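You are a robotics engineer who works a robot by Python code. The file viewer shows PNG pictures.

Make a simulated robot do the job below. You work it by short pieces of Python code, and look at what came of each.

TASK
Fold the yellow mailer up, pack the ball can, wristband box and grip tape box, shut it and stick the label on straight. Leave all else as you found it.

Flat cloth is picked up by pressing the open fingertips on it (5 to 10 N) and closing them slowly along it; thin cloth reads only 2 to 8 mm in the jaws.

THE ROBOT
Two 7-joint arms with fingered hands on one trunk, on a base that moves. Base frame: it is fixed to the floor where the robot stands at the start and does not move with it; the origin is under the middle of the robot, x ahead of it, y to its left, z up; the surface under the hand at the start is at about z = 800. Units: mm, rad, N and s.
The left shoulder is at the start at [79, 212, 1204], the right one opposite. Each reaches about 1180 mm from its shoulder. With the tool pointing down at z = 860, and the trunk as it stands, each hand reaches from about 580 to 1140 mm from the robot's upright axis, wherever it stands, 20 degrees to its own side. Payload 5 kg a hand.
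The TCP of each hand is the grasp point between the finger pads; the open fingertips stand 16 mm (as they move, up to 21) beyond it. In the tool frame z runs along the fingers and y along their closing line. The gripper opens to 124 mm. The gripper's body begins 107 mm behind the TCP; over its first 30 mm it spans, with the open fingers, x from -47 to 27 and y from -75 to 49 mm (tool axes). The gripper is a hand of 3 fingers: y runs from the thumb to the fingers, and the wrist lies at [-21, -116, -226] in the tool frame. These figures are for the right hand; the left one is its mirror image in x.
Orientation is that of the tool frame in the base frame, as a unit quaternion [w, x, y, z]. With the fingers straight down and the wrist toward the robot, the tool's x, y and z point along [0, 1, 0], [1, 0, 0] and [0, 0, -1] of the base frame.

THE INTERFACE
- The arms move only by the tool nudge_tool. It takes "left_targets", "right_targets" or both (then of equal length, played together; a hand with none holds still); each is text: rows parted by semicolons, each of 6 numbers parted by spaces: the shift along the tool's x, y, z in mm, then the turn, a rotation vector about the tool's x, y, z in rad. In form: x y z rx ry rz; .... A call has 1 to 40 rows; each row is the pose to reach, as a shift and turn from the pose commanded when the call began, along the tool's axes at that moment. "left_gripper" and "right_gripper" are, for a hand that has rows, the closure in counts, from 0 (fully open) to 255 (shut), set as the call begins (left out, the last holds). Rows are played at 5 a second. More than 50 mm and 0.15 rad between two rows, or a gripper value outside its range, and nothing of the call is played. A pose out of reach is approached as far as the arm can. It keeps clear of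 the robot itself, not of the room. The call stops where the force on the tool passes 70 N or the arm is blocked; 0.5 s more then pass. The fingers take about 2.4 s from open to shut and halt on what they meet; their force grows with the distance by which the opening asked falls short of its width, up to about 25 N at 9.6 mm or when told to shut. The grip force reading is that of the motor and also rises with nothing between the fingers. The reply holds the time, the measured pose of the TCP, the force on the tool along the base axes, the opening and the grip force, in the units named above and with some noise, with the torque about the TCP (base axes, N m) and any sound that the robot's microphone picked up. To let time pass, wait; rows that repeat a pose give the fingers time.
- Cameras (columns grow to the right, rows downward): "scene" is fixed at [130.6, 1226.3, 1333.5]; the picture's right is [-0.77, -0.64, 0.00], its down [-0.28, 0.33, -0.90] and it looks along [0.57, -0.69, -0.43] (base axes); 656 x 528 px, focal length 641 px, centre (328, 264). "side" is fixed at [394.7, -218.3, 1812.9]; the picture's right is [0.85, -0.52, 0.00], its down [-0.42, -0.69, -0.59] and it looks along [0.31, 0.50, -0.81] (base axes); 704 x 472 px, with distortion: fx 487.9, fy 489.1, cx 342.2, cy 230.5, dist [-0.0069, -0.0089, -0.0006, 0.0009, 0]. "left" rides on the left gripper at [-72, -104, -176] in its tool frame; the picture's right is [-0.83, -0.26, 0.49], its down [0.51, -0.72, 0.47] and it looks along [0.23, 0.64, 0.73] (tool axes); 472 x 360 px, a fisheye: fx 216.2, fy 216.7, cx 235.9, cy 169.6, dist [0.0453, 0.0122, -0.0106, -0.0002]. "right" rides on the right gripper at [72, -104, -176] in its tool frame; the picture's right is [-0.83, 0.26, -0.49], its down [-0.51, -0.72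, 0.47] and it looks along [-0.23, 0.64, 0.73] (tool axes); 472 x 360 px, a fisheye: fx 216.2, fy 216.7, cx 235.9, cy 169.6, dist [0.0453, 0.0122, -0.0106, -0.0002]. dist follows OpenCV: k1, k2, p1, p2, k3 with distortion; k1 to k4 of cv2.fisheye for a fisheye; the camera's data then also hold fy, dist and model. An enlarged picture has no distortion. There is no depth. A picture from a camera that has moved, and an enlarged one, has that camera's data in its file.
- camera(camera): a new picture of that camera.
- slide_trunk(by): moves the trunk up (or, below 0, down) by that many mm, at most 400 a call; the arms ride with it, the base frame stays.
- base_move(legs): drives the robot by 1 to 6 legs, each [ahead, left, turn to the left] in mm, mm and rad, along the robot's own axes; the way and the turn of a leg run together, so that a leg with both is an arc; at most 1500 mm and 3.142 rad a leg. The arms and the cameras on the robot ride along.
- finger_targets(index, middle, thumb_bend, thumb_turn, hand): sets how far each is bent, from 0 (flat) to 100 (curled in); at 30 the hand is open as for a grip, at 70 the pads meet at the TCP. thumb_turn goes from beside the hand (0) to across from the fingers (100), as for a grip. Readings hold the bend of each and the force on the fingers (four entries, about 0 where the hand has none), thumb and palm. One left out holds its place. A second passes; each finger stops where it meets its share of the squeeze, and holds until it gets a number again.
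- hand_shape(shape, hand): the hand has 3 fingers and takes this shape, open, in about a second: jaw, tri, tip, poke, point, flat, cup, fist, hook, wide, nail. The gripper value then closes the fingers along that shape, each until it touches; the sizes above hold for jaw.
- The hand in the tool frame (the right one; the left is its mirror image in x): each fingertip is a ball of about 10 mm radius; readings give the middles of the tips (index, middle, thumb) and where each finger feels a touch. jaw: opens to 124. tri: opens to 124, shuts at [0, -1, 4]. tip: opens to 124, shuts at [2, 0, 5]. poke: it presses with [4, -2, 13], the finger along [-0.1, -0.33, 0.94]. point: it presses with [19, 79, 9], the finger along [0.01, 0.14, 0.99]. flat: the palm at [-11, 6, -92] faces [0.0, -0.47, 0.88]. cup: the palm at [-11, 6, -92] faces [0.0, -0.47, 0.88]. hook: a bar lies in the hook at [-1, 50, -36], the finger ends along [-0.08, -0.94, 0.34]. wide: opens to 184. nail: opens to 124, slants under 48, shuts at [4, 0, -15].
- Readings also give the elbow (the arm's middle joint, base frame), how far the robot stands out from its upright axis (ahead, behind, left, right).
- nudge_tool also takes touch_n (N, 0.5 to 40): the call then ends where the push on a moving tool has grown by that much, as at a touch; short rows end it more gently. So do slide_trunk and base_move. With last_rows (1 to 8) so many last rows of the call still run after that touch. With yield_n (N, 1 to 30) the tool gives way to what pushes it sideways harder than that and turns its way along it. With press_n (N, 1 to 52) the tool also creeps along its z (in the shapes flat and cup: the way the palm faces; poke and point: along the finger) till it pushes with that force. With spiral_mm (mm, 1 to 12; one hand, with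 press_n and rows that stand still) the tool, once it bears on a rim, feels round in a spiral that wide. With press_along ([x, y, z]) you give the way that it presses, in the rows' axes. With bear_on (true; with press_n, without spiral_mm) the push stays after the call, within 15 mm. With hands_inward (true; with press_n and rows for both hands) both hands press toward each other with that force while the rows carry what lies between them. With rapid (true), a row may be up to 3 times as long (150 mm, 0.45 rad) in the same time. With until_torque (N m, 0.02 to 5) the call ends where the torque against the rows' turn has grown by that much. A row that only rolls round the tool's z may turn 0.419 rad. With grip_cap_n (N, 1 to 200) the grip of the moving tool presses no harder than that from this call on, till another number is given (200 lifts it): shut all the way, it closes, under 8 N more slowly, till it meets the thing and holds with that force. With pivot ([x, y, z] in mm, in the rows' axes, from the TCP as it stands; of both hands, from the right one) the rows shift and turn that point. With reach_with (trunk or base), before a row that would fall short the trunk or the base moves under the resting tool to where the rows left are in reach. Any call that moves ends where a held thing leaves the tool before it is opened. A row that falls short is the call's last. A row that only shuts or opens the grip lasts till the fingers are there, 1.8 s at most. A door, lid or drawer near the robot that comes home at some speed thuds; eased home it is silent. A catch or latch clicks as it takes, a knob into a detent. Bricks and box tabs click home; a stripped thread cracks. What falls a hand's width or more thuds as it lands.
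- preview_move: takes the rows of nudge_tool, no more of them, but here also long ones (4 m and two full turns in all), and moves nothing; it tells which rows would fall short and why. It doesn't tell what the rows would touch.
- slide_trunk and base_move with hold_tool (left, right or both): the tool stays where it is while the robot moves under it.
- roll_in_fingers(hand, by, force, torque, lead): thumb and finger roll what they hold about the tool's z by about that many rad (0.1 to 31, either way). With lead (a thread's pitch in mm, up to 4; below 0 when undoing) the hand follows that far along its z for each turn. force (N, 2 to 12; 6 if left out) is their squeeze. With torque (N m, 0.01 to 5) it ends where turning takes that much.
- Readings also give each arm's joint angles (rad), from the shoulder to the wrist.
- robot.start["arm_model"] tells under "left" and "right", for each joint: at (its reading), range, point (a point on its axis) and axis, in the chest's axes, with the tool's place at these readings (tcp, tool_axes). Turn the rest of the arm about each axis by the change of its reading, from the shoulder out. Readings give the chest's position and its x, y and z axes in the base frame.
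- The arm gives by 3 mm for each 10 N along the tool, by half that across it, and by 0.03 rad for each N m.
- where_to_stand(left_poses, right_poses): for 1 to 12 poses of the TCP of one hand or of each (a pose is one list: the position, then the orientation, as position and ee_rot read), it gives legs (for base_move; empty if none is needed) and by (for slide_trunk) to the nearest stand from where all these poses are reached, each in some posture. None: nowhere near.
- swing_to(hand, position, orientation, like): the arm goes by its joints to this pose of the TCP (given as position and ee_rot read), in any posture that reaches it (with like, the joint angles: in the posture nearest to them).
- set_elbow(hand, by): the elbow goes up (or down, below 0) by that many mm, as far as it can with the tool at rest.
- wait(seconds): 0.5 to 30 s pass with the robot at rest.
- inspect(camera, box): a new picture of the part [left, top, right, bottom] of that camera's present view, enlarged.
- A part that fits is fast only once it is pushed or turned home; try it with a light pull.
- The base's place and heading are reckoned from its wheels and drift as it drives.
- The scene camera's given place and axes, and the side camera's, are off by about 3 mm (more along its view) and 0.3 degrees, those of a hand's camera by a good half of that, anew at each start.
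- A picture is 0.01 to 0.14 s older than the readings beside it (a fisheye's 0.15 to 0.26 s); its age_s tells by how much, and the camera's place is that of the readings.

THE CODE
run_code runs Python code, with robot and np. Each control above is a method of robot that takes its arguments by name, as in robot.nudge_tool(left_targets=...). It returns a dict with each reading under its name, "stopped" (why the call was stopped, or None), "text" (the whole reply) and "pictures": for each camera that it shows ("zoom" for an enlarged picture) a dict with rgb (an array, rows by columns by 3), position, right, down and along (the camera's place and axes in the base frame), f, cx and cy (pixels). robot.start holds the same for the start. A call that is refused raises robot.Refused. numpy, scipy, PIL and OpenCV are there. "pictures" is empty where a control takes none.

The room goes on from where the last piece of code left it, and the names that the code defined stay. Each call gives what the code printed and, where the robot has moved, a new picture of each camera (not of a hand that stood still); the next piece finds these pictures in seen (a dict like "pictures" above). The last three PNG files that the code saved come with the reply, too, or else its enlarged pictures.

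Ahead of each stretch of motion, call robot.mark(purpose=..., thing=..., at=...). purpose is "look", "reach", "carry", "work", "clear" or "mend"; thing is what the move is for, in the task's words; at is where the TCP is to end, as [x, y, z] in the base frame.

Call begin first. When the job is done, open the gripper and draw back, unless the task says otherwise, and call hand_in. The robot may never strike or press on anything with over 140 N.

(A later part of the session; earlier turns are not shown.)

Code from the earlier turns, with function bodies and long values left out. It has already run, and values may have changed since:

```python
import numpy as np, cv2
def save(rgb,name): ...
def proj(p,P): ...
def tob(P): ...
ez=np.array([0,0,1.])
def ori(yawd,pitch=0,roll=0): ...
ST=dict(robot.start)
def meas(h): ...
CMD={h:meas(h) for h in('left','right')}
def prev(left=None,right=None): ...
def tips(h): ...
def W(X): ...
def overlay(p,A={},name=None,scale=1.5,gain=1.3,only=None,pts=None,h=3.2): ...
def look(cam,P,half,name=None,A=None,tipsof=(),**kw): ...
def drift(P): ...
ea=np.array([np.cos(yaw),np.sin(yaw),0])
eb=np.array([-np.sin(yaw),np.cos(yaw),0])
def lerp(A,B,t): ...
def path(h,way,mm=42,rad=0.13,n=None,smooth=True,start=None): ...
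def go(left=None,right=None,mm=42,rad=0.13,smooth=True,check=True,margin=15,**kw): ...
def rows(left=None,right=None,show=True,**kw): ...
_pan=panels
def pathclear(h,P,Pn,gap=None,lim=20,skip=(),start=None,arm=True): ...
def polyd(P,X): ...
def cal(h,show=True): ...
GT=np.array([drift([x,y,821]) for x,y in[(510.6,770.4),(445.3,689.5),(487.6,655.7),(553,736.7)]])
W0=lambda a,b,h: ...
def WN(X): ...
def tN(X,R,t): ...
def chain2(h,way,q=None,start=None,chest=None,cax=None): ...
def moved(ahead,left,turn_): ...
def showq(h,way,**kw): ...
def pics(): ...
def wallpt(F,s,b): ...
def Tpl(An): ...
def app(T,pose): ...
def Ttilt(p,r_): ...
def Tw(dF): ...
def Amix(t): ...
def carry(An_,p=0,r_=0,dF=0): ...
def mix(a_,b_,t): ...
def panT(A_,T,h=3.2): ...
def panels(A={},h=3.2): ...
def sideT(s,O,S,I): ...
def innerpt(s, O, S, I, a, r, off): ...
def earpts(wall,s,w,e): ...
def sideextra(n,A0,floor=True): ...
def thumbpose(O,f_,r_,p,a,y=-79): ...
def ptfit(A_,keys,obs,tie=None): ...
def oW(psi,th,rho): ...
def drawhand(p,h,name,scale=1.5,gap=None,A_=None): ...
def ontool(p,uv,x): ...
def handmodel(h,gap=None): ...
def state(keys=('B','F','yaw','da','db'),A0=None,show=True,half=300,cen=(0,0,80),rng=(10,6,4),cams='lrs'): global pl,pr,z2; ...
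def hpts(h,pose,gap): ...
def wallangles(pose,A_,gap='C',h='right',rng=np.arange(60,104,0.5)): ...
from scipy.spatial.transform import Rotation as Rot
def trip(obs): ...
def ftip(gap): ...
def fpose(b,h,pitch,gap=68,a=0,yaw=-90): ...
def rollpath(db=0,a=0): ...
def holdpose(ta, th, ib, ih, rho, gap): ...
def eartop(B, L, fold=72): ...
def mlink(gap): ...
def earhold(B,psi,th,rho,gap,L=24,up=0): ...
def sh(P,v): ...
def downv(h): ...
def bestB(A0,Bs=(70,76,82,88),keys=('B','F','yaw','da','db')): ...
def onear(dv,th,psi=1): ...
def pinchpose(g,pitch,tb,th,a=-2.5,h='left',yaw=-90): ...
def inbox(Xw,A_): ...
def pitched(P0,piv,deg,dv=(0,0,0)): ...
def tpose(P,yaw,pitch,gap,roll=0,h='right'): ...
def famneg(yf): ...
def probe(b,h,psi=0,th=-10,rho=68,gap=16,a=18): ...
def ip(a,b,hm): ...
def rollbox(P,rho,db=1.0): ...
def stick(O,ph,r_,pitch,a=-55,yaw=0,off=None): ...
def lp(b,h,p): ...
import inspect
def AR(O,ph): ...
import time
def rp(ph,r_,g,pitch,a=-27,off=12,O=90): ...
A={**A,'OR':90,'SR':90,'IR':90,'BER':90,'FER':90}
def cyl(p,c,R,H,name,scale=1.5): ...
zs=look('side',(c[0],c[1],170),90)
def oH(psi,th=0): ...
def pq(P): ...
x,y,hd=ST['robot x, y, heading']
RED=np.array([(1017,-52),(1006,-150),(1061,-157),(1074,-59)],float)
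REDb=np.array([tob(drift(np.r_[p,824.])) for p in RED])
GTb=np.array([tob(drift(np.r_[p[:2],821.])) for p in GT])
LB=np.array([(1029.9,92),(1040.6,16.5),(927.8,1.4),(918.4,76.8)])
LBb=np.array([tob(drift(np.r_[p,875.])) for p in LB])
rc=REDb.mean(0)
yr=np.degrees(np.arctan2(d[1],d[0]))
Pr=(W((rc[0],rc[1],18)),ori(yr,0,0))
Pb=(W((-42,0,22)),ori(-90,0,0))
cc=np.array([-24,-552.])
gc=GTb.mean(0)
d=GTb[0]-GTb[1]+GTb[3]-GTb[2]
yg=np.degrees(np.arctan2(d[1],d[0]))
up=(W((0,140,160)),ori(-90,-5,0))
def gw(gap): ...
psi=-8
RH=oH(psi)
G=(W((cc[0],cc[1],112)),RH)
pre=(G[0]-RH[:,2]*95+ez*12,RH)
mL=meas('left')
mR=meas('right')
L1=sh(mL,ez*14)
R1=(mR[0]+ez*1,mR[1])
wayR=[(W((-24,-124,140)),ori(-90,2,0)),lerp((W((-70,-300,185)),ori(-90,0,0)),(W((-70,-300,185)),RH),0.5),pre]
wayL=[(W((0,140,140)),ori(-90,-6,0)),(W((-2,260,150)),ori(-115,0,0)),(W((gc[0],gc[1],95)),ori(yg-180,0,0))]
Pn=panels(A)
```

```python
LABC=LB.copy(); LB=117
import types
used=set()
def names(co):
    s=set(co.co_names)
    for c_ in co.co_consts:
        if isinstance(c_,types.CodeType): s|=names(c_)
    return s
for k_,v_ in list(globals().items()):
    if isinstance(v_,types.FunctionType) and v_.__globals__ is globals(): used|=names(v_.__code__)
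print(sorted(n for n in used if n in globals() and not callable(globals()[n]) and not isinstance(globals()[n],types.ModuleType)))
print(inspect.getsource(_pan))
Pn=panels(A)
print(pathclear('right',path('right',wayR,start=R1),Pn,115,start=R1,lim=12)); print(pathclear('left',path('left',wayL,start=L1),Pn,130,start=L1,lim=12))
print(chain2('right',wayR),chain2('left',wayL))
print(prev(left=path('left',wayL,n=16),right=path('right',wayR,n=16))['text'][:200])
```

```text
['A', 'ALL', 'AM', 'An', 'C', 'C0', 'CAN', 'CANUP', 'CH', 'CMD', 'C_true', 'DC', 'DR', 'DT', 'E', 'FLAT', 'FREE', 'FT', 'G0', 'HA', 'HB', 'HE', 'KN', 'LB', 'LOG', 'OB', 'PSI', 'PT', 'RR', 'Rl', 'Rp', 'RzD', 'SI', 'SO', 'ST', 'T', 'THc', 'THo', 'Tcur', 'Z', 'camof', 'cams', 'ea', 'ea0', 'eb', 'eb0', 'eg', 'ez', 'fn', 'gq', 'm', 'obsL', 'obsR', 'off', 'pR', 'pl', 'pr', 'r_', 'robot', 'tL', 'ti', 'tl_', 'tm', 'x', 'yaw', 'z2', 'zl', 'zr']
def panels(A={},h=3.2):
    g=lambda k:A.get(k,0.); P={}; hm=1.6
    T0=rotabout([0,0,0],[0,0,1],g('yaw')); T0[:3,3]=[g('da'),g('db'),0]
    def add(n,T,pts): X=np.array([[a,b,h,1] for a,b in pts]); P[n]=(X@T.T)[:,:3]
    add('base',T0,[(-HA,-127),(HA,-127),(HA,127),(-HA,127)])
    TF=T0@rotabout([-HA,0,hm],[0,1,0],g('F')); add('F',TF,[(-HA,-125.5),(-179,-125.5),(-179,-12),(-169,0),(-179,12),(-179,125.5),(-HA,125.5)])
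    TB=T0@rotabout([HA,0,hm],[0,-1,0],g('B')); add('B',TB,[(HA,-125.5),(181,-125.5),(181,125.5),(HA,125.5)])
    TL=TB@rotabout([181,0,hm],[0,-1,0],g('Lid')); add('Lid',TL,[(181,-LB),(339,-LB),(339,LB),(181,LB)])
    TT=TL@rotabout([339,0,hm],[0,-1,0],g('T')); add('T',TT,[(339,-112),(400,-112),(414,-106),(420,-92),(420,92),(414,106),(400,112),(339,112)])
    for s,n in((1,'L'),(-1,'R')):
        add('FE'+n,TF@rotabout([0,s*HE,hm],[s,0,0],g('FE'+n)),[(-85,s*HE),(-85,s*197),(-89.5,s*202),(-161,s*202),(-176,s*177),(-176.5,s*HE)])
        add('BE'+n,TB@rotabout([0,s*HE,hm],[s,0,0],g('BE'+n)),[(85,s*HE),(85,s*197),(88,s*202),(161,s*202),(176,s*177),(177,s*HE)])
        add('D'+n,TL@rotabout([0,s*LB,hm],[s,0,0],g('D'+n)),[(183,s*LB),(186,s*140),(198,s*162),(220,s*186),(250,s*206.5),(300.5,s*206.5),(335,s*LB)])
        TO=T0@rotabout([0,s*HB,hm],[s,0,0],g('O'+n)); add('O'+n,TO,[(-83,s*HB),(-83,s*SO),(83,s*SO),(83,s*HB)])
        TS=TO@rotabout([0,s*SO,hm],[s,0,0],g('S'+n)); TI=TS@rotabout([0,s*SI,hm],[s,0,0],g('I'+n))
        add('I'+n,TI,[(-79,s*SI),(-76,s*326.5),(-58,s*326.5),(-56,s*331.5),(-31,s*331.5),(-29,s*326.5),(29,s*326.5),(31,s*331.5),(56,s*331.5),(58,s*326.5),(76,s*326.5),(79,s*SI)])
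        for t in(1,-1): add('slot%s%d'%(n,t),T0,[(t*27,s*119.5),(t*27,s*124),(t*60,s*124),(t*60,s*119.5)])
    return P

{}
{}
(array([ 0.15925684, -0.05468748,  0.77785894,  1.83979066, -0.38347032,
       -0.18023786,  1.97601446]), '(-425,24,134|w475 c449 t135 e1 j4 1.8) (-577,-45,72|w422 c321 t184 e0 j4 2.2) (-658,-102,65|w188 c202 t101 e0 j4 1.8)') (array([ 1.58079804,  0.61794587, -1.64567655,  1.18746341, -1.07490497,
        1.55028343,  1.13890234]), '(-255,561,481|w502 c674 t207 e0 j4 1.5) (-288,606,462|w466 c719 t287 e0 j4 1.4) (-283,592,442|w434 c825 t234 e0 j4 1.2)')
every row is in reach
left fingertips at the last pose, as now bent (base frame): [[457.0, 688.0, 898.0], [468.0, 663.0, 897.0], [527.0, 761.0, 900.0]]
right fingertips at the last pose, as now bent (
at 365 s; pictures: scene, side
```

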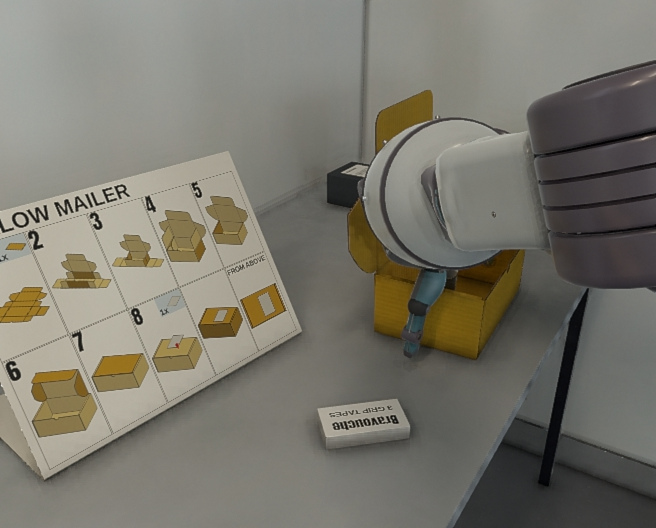

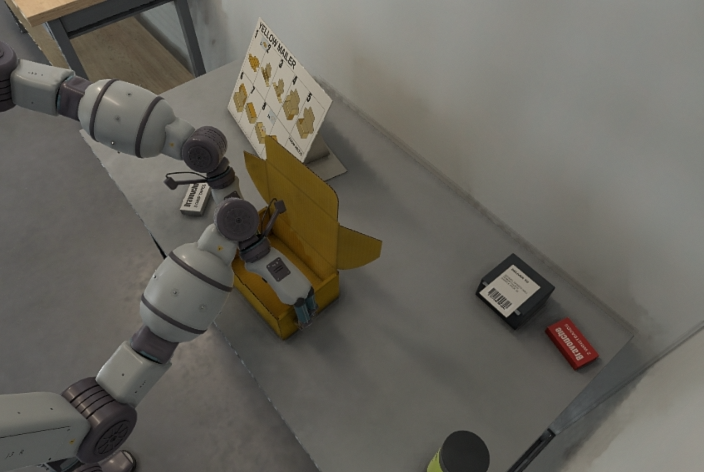

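```python
robot.mark(purpose='clear',thing='yellow mailer',at=[float(v) for v in wayR[0][0]])
rows(left=[lerp(CMD['left'],L1,.5),L1],right=[lerp(CMD['right'],R1,.6),R1],right_gripper=gw(60),show=False)
print(ST['right_finger_gap'],ST['right_finger forces'],ST['stopped'])
robot.mark(purpose='reach',thing='ball can (right hand), grip tape box (left hand)',at=[float(v) for v in pre[0]])
go(left=wayL,right=wayR,mm=40,rad=0.13,left_gripper=gw(130),right_gripper=gw(116))
time.sleep(0.3)
zc=look('right',(cc[0],cc[1],100),140); cyl(zc,cc,37,203,'a1.png')
zg=look('left',(gc[0],gc[1],15),100)
def poly(p,Xs,name,scale=1.5,pts=(),gain=1.1):
    im=np.clip(np.asarray(p['rgb'])*gain,0,255).astype(np.uint8); im=cv2.resize(im,None,fx=scale,fy=scale,interpolation=cv2.INTER_CUBIC)
    for X in Xs:
        X=np.vstack([X,X[:1]]); Y=np.vstack([np.linspace(X[i],X[i+1],6) for i in range(len(X)-1)]); uv=(proj(p,W(Y))+.5)*scale-.5
        cv2.polylines(im,[np.round(np.clip(uv,-5000,5000)*8).astype(np.int32)],False,(255,0,255),1,cv2.LINE_AA,3)
    for X in pts:
        uv=(proj(p,np.array(X))+.5)*scale-.5; rr=10*p['f']/((X-p['position'])@p['along'])*scale
        if abs(uv).max()<5000 and rr>0: cv2.circle(im,(int(uv[0]*8),int(uv[1]*8)),int(rr*8),(60,255,60),1,cv2.LINE_AA,3)
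    save(im,name)
poly(zg,[GTb],'a2.png',pts=tips('left'))
```

```text
56.4 [0.1, 0.0, 0.0, 0.0, 0.0, 0.0] None
t 371.5 stopped: None ["left joints allow a turn about the tool's z of: [4.363, -1.571]", "right joints allow a turn about the tool's z of: [2.793, -5.236]", 'stops so far: 1']
  l tcp [ -1.1 348.7  95.9] F [0.5 0.4 0. ] gap 121.3 ff [0.0, 0.0, 0.1, 0.1, 0.1, 0.0] elb [-281.  596.  440.] 
     tips [[-61.2, 310.4, 92.0], [-49.1, 289.0, 94.1], [57.0, 396.8, 94.6]]
  r tcp [-114.3 -539.9  119.8] F [ 0.3  0.4 -0.1] gap 116.7 ff [0.0, 0.1, 0.1, 0.0, 0.0, 0.0] elb [-694. -161.   71.] 
     tips [[-118.6, -606.8, 128.3], [-118.8, -606.9, 103.3], [-102.2, -471.8, 120.1]]
at 373 s; pictures: scene, right, left, side, a1.png, a2.png
```

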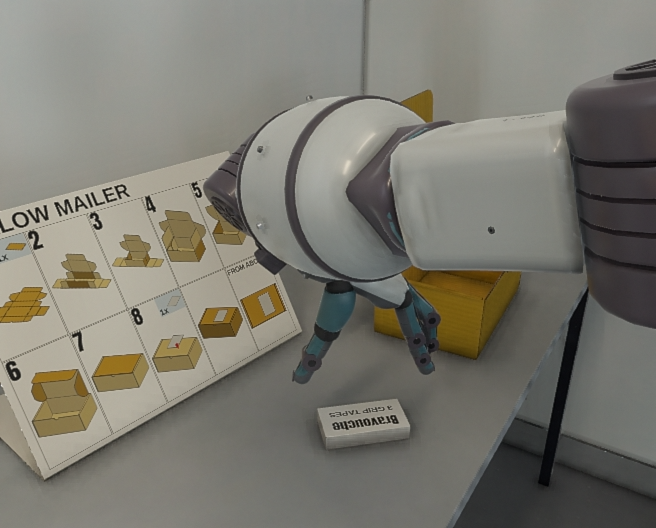

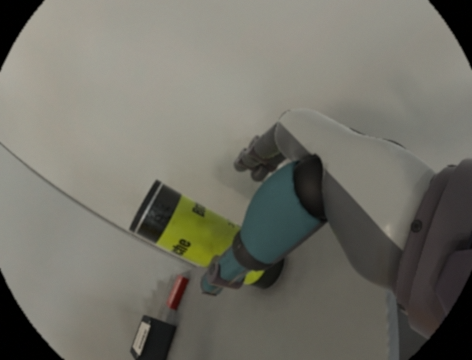

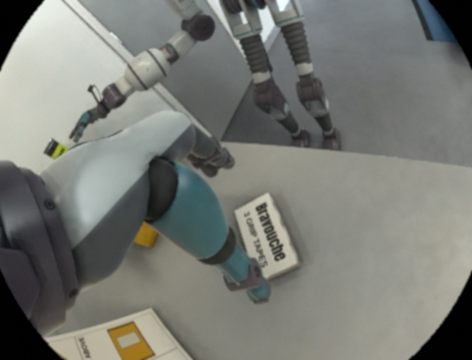

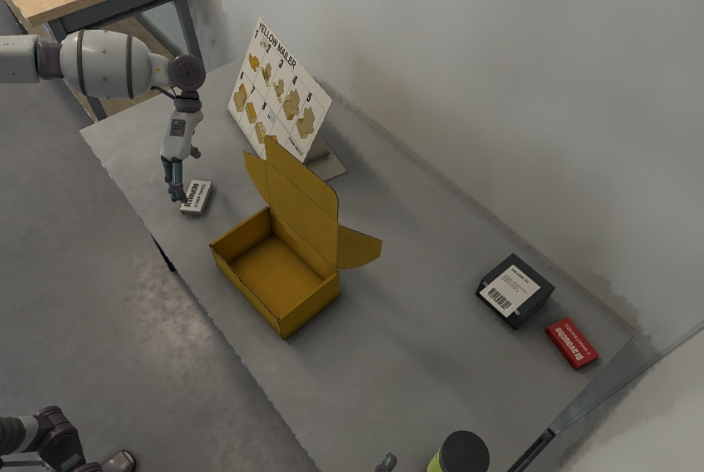

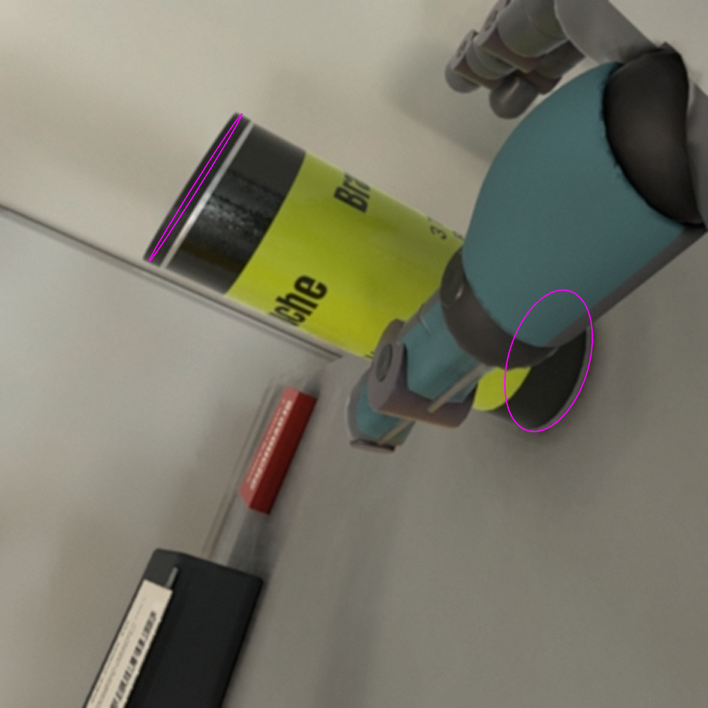

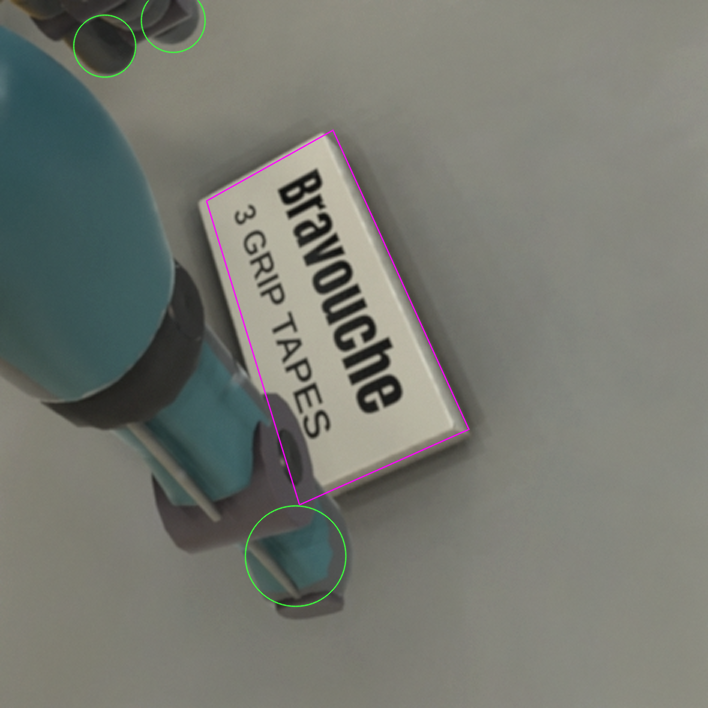

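```python
w1=W0((454,-627,0)); w2=W0((0,-627+454*0.122,0)); print(w1,w2, drift(w1),drift(w2))
for P_,g_ in((meas('right'),116),(G,116),(G,76)):
    Pm,rad,N=handmodel('right',g_); Pw=P_[0]+Pm@P_[1].T; n_=np.cross(ez,drift(w1)-drift(w2)); n_/=np.linalg.norm(n_)
    dd=(Pw-drift(w1))@n_-rad; print(dd.min().round(0),N[dd.argmin()])
print(ST['right_joint angles'])
zs=look('side',(-30,-600,60),200); 
poly(zs,[np.array([tob(drift(w1)),tob(drift(w2+(w2-w1)*.5))])],'a1.png',pts=tips('right'))
```

```text
Traceback (most recent call last):
  File "code224", line 1, in <module>
    w1=W0((454,-627,0)); w2=W0((0,-627+454*0.122,0)); print(w1,w2, drift(w1),drift(w2))
TypeError: <lambda>() missing 2 required positional arguments: 'b' and 'h'
at 373 s; pictures: none, as the robot has not moved
```

```python
w1=W0(454,-627,0); w2=W0(0,-627+454*0.122,0); print(w1,w2, drift(w1),drift(w2))
for P_,g_ in((meas('right'),116),(G,116),(G,76)):
    Pm,rad,N=handmodel('right',g_); Pw=P_[0]+Pm@P_[1].T; n_=np.cross(ez,drift(w1)-drift(w2)); n_/=np.linalg.norm(n_)
    dd=(Pw-drift(w1))@n_-rad; print(dd.min().round(0),N[dd.argmin()])
print(ST['right_joint angles'])
zs=look('side',(-30,-600,60),200); 
poly(zs,[np.array([tob(drift(w1)),tob(drift(w2+(w2-w1)*.2))])],'a1.png',pts=tips('right'))
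```

```text
[1205.62200806 -222.52201911  800.        ] [ 751.91477829 -280.25918385  800.        ] [1204.416108   -215.99618649  800.        ] [ 750.81850333 -274.5883667   800.        ]
39.0 middle
33.0 middle
44.0 middle
[0.066, 0.058, 0.653, 1.836, -0.808, -0.281, 2.524]
at 376 s; pictures: a1.png
```

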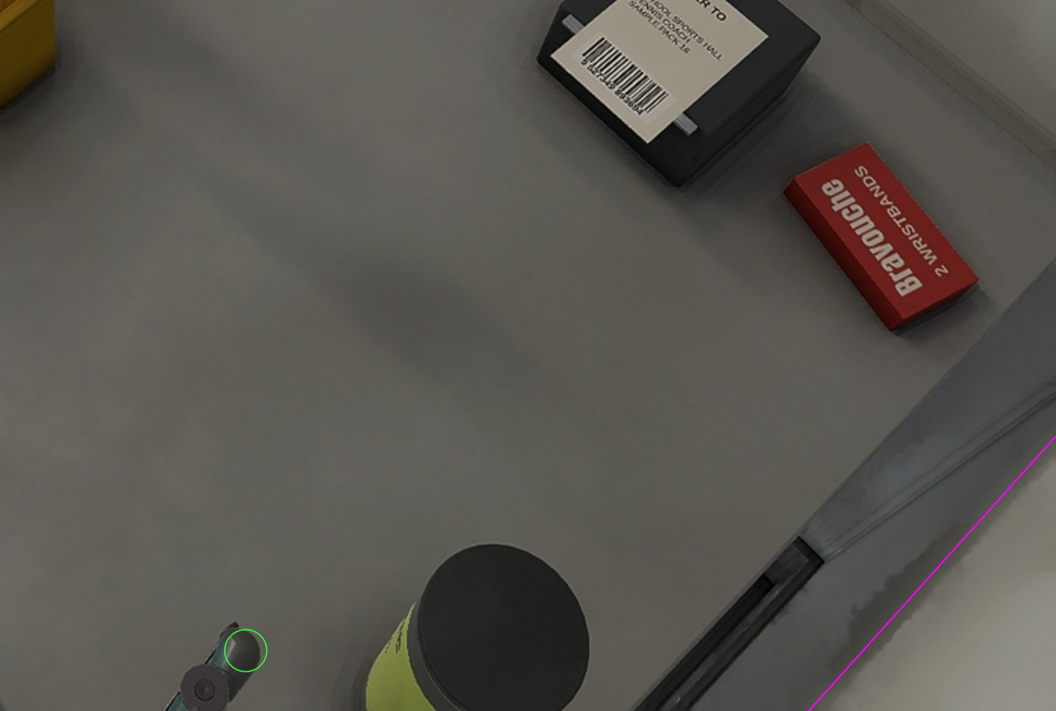

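```python
G=(W((cc[0]+2,cc[1],112)),RH); GL=(W((gc[0]-1,gc[1]-1,20)),ori(yg-180,0,0))
robot.mark(purpose='reach',thing='ball can (right hand), grip tape box (left hand)',at=[float(v) for v in G[0]])
go(left=[GL],right=[G],mm=20,right_gripper=gw(104),left_gripper=gw(132))
time.sleep(0.3)
zc=look('right',(cc[0],cc[1],100),140); cyl(zc,cc,37,203,'a1.png')
zg=look('left',(gc[0],gc[1],15),100); poly(zg,[GTb],'a2.png',pts=tips('left'))
```

```text
t 378.4 stopped: None ["left joints allow a turn about the tool's z of: [4.538, -1.571]", "right joints allow a turn about the tool's z of: [2.967, -5.061]", 'stops so far: 1']
  l tcp [ -2.2 347.4  21.8] F [0.8 0.5 0.6] gap 129.2 ff [0.0, 0.0, 0.0, 0.0, 0.1, 0.0] elb [-277.  569.  406.] 
     tips [[-63.5, 306.6, 18.5], [-50.2, 287.7, 19.8], [56.4, 397.0, 21.3]]
  r tcp [ -23.8 -550.7  113.2] F [-0.1  0.4 -0.3] gap 105.0 ff [0.0, 0.0, 0.0, 0.1, 0.1, 0.0] elb [-591. -153.   68.] 
     tips [[-27.3, -611.6, 122.2], [-27.4, -612.6, 96.9], [-11.2, -488.4, 113.3]]
at 378 s; pictures: scene, right, left, side, a1.png, a2.png
```

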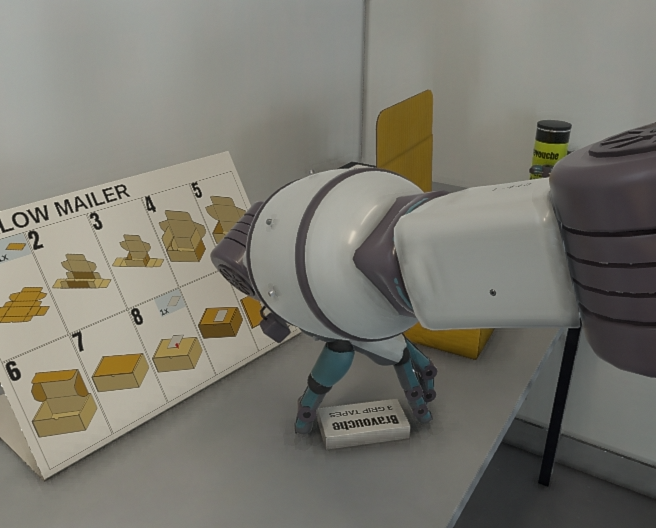

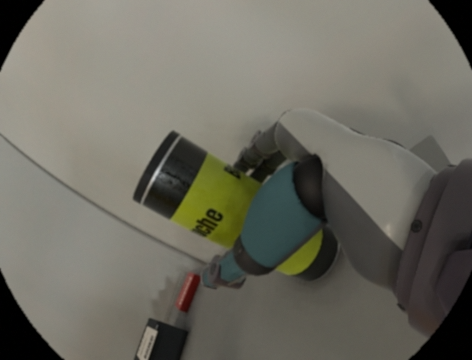

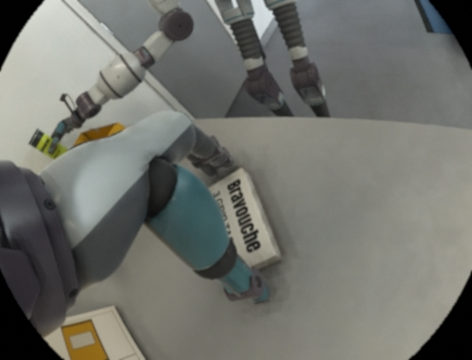

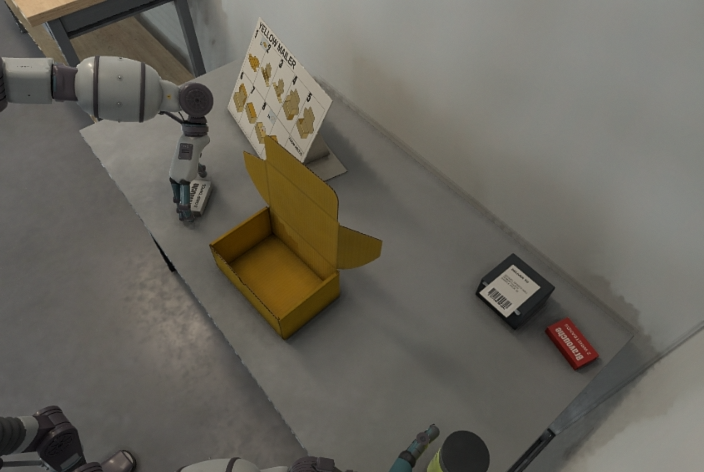

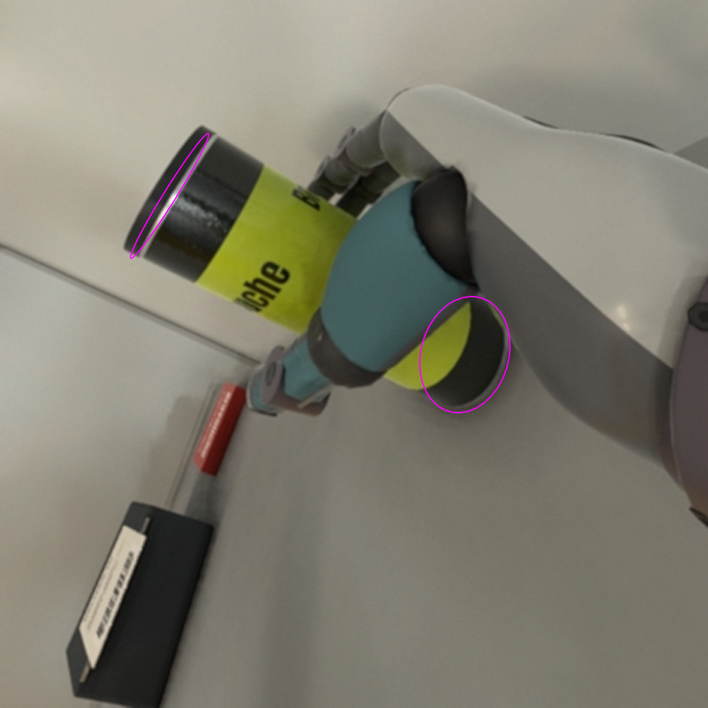

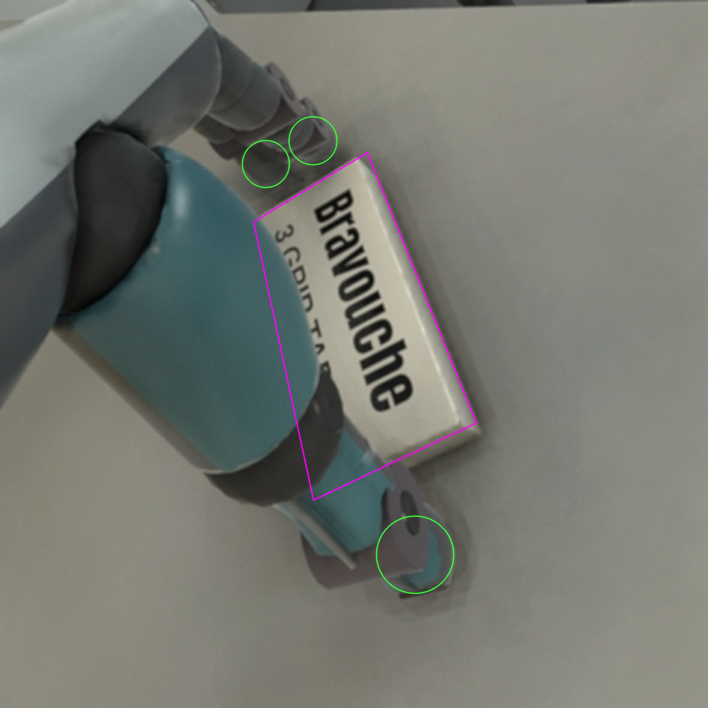

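```python
GL2=sh(CMD['left'],-ez*3.5)
rows(left=[GL2]*4,right=[CMD['right']]*4,left_gripper=255,right_gripper=255,grip_cap_n=20)
print(ST['left_fingertips'],ST['right_fingertips'],ST['left_gripper_force'],ST['right_gripper_force'])
time.sleep(0.3)
zc=look('right',(cc[0],cc[1],100),140); cyl(zc,cc,37,210,'a1.png')
zg=look('left',(gc[0],gc[1],15),100); poly(zg,[GTb],'a2.png',pts=tips('left'))
```

```text
t 379.9 stopped: None ["left joints allow a turn about the tool's z of: [4.538, -1.571]", "right joints allow a turn about the tool's z of: [2.967, -5.061]", 'stops so far: 1']
  l tcp [ -3.4 347.   18.2] F [-0.5 -0.1 -0.4] gap 109.9 ff [0.1, 0.5, 0.0, 0.0, 0.3, 0.1] elb [-281.  570.  402.] 
     tips [[-60.7, 310.6, 13.0], [-37.5, 298.6, 13.8], [49.2, 391.8, 15.1]]
  r tcp [ -23.5 -550.9  113.1] F [-0.  -1.7  0. ] gap 73.0 ff [0.5, 0.2, 0.0, 0.1, 0.1, 0.0] elb [-591. -153.   68.] 
     tips [[-23.7, -594.3, 120.2], [-24.5, -595.3, 98.1], [-13.3, -503.0, 112.4]]
[[-8.9, 67.3, 5.5], [15.2, 57.2, 4.6], [-0.5, -69.1, 2.8]] [[7.1, 43.1, 5.6], [-15.0, 44.2, 4.8], [-0.8, -48.8, 3.8]] 0.3 0.1
at 380 s; pictures: scene, right, left, side, a1.png, a2.png
```

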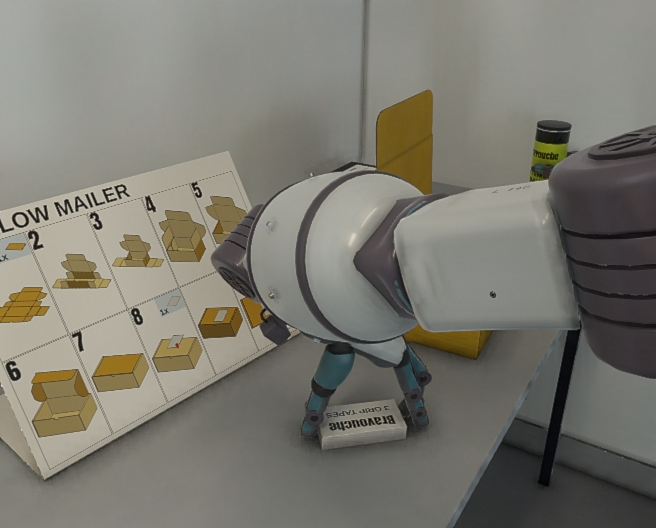

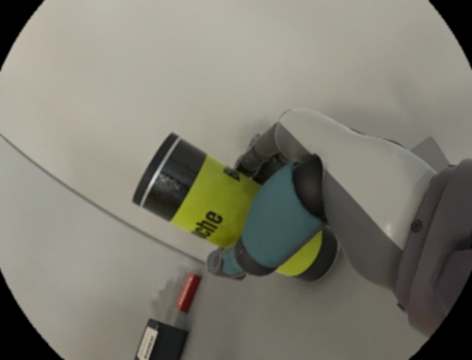

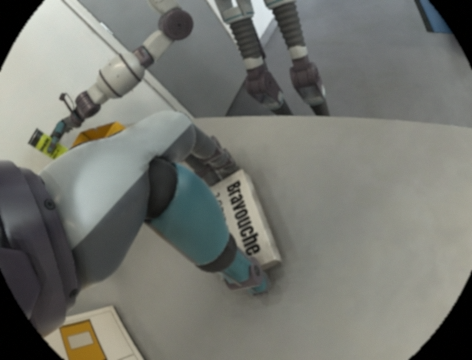

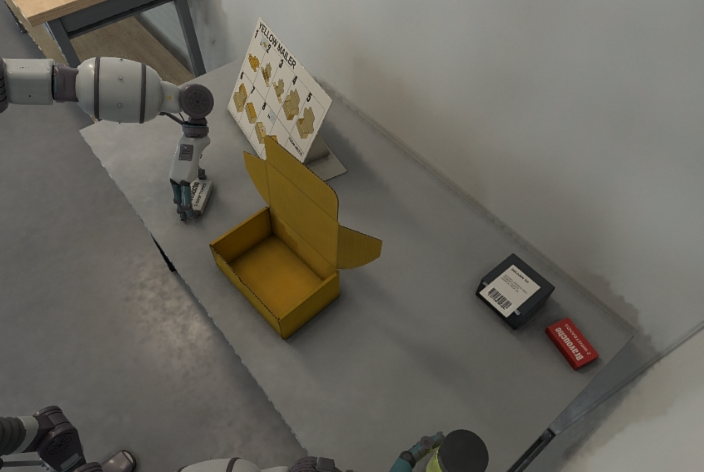

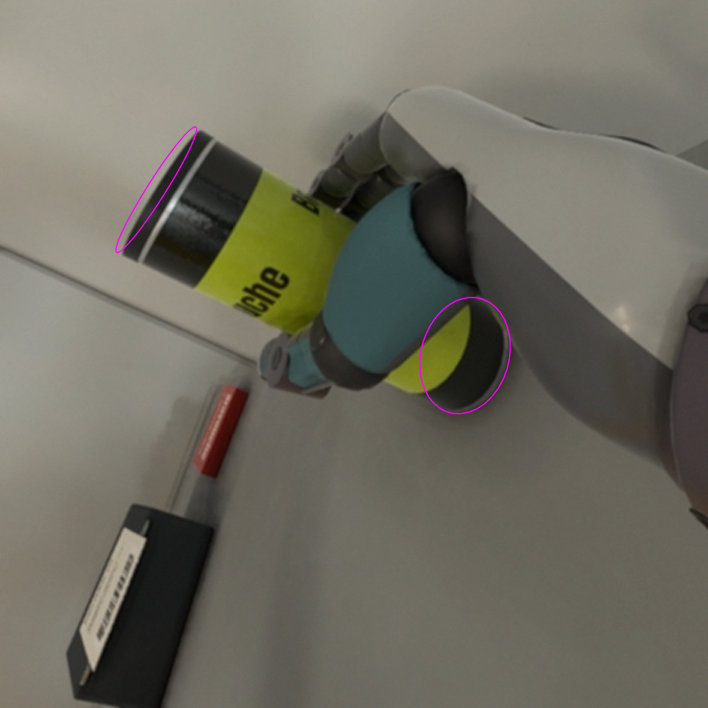

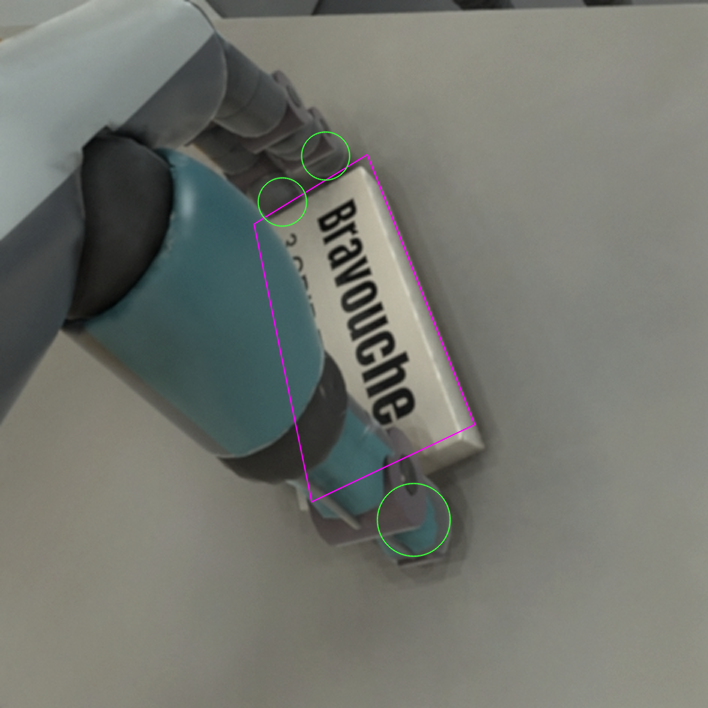

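```python
rows(left=[CMD['left']]*4,right=[CMD['right']]*4,left_gripper=255,right_gripper=255,grip_cap_n=20)
print(ST['left_fingertips'],ST['right_fingertips'],ST['left_gripper_force'],ST['right_gripper_force'])
time.sleep(0.3)
zc=look('right',(cc[0],cc[1],100),140); cyl(zc,cc,37,207,'a1.png')
zg=look('left',(gc[0],gc[1],15),100); poly(zg,[GTb],'a2.png',pts=tips('left'))
```

```text
t 381.0 stopped: None ["left joints allow a turn about the tool's z of: [4.538, -1.571]", "right joints allow a turn about the tool's z of: [2.967, -5.061]", 'stops so far: 1']
  l tcp [ -3.1 347.9  18. ] F [-0.8 -0.9  3. ] gap 109.9 ff [9.0, 8.7, 0.0, 0.0, 16.1, 0.0] elb [-279.  566.  402.] 
     tips [[-55.3, 315.7, 11.5], [-37.8, 298.2, 13.2], [44.1, 387.2, 12.3]]
  r tcp [ -23.4 -550.9  113.1] F [ 0.5 -0.6 -0.5] gap 62.5 ff [11.1, 8.1, 0.0, 0.0, 19.4, 0.0] elb [-596. -153.   69.] 
     tips [[-23.2, -590.1, 122.1], [-23.7, -590.9, 98.0], [-12.7, -506.6, 113.2]]
[[-9.0, 60.6, 7.3], [15.7, 58.5, 5.4], [0.3, -61.5, 5.0]] [[9.0, 38.8, 5.4], [-15.1, 39.7, 4.9], [0.0, -45.3, 4.8]] 20.0 20.0
at 381 s; pictures: scene, right, side, a1.png, a2.png
```

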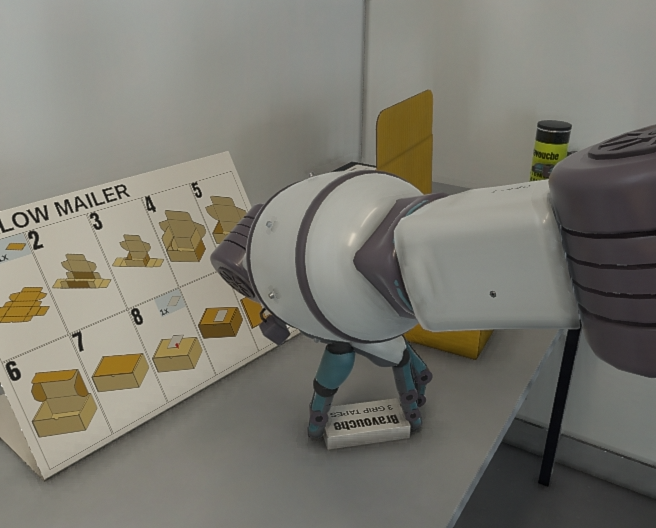

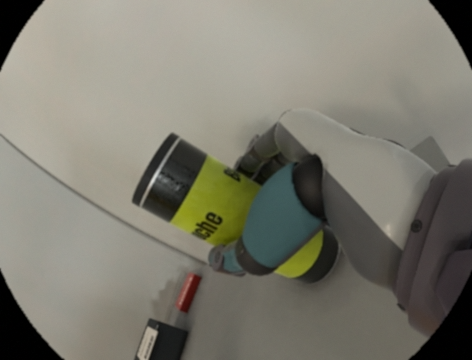

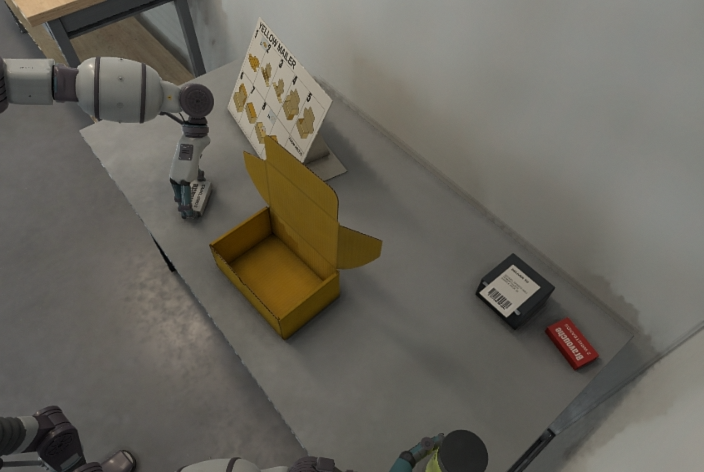

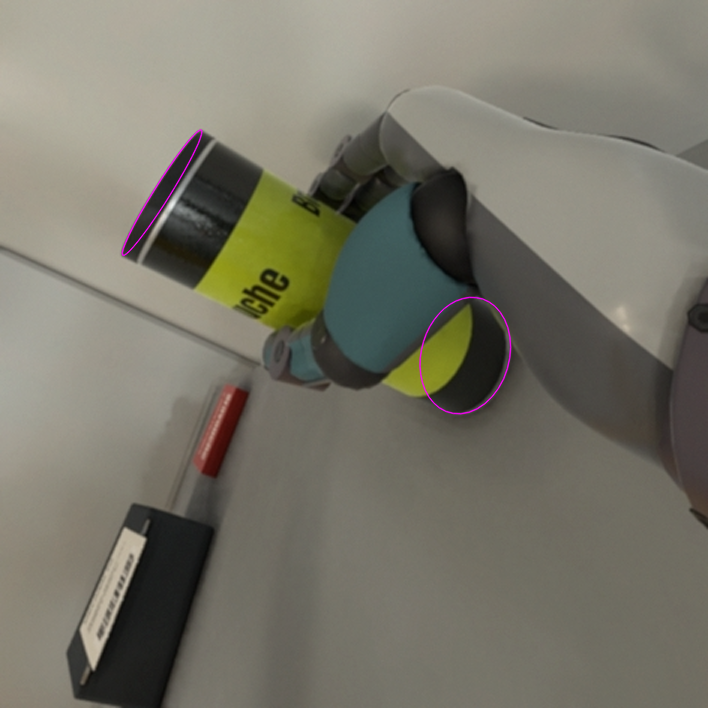

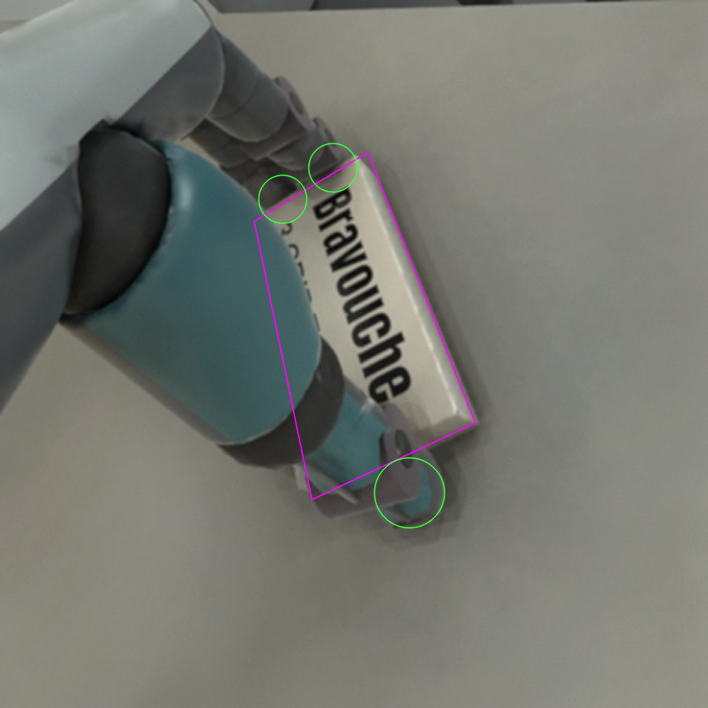

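```python
CANUP=False
Rb=ori(0,15,0)
wayR=[(G[0]+ez*55+eb*6,RH),lerp((W((-75,-300,215)),RH),(W((-75,-300,215)),Rb),0.55),(W((-28,6,185)),Rb)]
wayL=[sh(CMD['left'],ez*60),(W((-140,440,150)),ori(-125,0,0))]
print(chain2('right',wayR+[(W((-8,6,42)),Rb)])); print(chain2('left',wayL))
print(prev(left=path('left',wayL,n=20),right=path('right',wayR,n=20))['text'][:300])
Pn=panels(A); print(pathclear('right',path('right',wayR),Pn,64,lim=25))
def canpts(P,c=(-9,-3,-5)):
    t=np.linspace(-70,70,9); return np.array([tob(P[0]+P[1]@(np.array(c)+[s,0,0])) for s in t*1.45])
print(min(min(polyd(canpts(P),X).min() for X in Pn.values())-37 for P in path('right',wayR)), min(canpts(P)[:,2].min() for P in path('right',wayR)[2:]))
```

```text
(array([ 0.6557256 ,  0.66534027, -0.83958646,  1.98572407, -0.02779751,
       -1.21428589,  1.06523875]), '(-616,-196,75|w185 c999 t68 e0 j4 1.8) (-714,-487,268|w82 c999 t108 e0 j4 2.3) (-405,-378,227|w64 c999 t247 e0 j4 2.2) (-445,-366,193|w213 c999 t154 e0 j4 2.0)')
(array([ 1.58892209,  1.06219586, -1.61209629,  1.69970883, -1.06305702,
        1.3954871 ,  1.41880315]), '(-282,589,432|w435 c999 t186 e0 j4 1.2) (-430,734,482|w468 c999 t230 e0 j4 1.7)')
every row is in reach
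left fingertips at the last pose, as now bent (base frame): [[309.0, 732.0, 946.0], [332.0, 724.0, 948.0], [365.0, 840.0, 948.0]]
right fingertips at the last pose, as now bent (base frame): [[567.0, 397.0, 993.0], [573.0, 374.0, 993.0], [489.0, 372.0, 972.0]]
{}
51.38702373572214 70.62518508415076
at 381 s; pictures: scene, side
```

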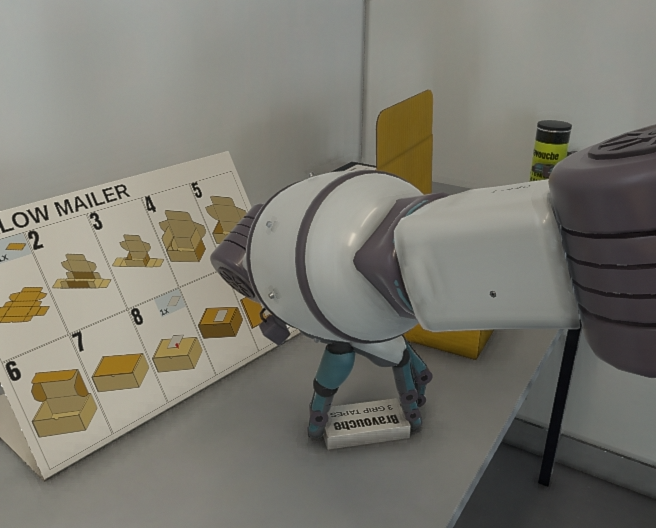

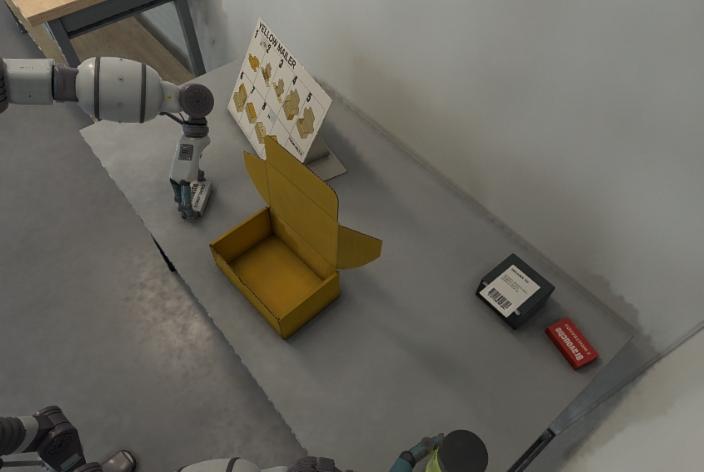

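```python
def mid(P,R0,R1,t): return lerp((W(P),R0),(W(P),R1),t)
Rm=ori(-35,15,0)
cands={
 'a':[(G[0]+ez*45+eb*6,RH),mid((10,-330,175),RH,Rm,0.4),mid((-5,-130,190),RH,Rm,0.85),(W((-25,6,175)),Rb)],
 'b':[(G[0]+ez*45+eb*6,RH),mid((10,-330,175),RH,Rb,0.25),mid((0,-120,205),RH,Rb,0.65),(W((-25,6,175)),Rb)],
 'c':[(G[0]+ez*45+eb*6,RH),mid((0,-380,175),RH,ori(-45,15,0),0.6),(W((-25,-200,175)),ori(-40,15,0)),(W((-25,6,175)),Rb)],
}
for k_,w_ in cands.items():
    print(k_,chain2('right',w_)); PP=path('right',w_)
    print(len(PP),prev(right=PP)['text'][:150].split('\n')[0],pathclear('right',PP,Pn,64,lim=25),round(min(min(polyd(canpts(P_),X).min() for X in Pn.values())-37 for P_ in PP)))
```

```text
a (array([ 0.61328547,  0.53170578, -0.55396057,  2.19128467,  0.05820038,
       -1.48372224,  0.77307183]), '(-613,-187,73|w185 c999 t63 e0 j4 1.7) (-637,-300,107|w215 c999 t99 e0 j4 2.1) (-486,-292,130|w257 c999 t186 e0 j4 2.2) (-446,-318,161|w270 c999 t215 e0 j4 2.2)')
18 every row is in reach {} 8
b (array([ 0.70115938,  0.63527732, -0.67906978,  2.19126059,  0.10443234,
       -1.47266645,  0.90920468]), '(-613,-187,73|w185 c999 t63 e0 j4 1.7) (-664,-240,86|w215 c999 t90 e0 j4 2.0) (-564,-385,164|w195 c999 t147 e0 j4 2.2) (-424,-357,198|w190 c999 t232 e0 j4 2.2)')
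18 every row is in reach {} 38
c (array([ 0.67170351,  0.60430723, -0.638332  ,  2.19126883,  0.0903292 ,
       -1.47674187,  0.86722818]), '(-613,-187,73|w185 c999 t63 e0 j4 1.7) (-612,-407,175|w169 c999 t102 e0 j4 2.1) (-471,-380,190|w164 c999 t222 e0 j4 2.1) (-431,-345,186|w211 c999 t229 e0 j4 2.2)')
19 every row is in reach {} 28
at 381 s; pictures: scene, side
```

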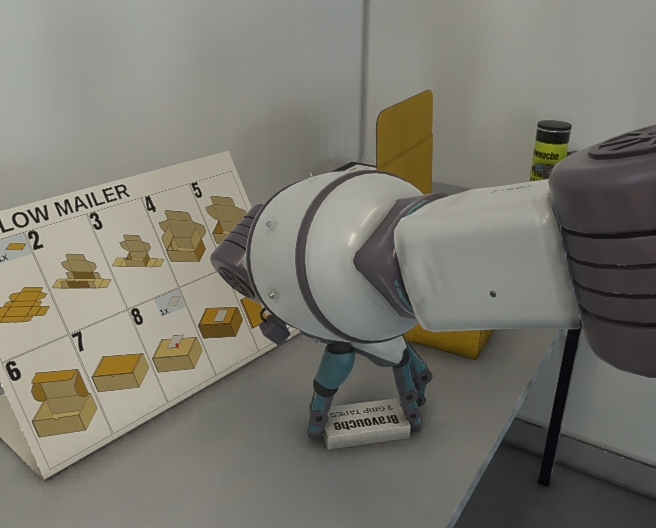

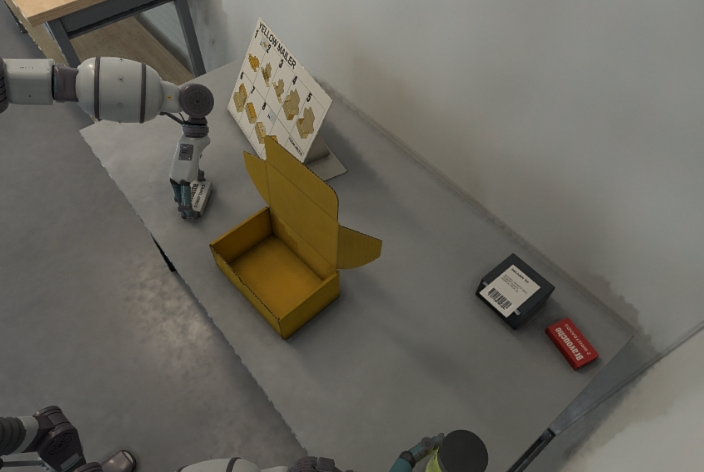

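```python
wayR=cands['b']
robot.mark(purpose='carry',thing='ball can',at=[float(v) for v in wayR[-1][0]])
go(left=wayL,right=wayR,mm=33,rad=0.11)
time.sleep(0.3)
def cyl3(p,Pc,ax,R,H,name,scale=1.5,pts=(),A_=None):
    im=overlay(p,A_,None,scale=scale,gain=1.2,pts=list(pts)); ax=ax/np.linalg.norm(ax); u=np.cross(ax,[.3,.5,.8]); u/=np.linalg.norm(u); v=np.cross(ax,u); t=np.linspace(0,2*np.pi,40)[:,None]
    for s in(-H/2,H/2):
        uv=(proj(p,Pc+ax*s+R*(u*np.cos(t)+v*np.sin(t)))+.5)*scale-.5
        cv2.polylines(im,[np.round(uv*8).astype(np.int32)],False,(255,0,255),1,cv2.LINE_AA,3)
    save(im,name)
cT=np.array([-9.5,-3,-3.]); m_=meas('right'); Pc=m_[0]+m_[1]@cT
z=look('right',tob(Pc)-[0,0,30],190); cyl3(z,Pc,m_[1][:,0],37,207,'a1.png',pts=tips('right'),A_=A)
z=look('side',tob(Pc)-[0,0,60],200); cyl3(z,Pc,m_[1][:,0],37,207,'a2.png',pts=tips('right'),A_=A)
z=look('scene',tob(Pc)-[0,0,60],200); cyl3(z,Pc,m_[1][:,0],37,207,'a3.png',pts=tips('right'),A_=A)
```

```text
t 386.5 stopped: None ["left joints allow a turn about the tool's z of: [4.712, -1.396]", "right joints allow a turn about the tool's z of: [1.745, -4.363]", 'stops so far: 1']
  l tcp [-138.   439.4  151.6] F [-0.   0.3 -1.3] gap 109.2 ff [7.0, 8.2, 0.1, 0.1, 15.2, 0.0] elb [-431.  731.  484.] 
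     tips [[-179.1, 396.5, 143.1], [-157.9, 385.0, 146.8], [-101.0, 490.6, 147.5]]
  r tcp [-27.7   5.3 177.5] F [-0.5  0.9 -1.3] gap 61.0 ff [10.7, 8.5, 0.1, 0.0, 20.1, 0.0] elb [-424. -363.  202.] 
     tips [[11.3, 13.6, 182.6], [12.0, -10.8, 182.3], [-69.9, 5.1, 162.7]]
at 386 s; pictures: scene, right, left, side, a1.png, a2.png, a3.png
```

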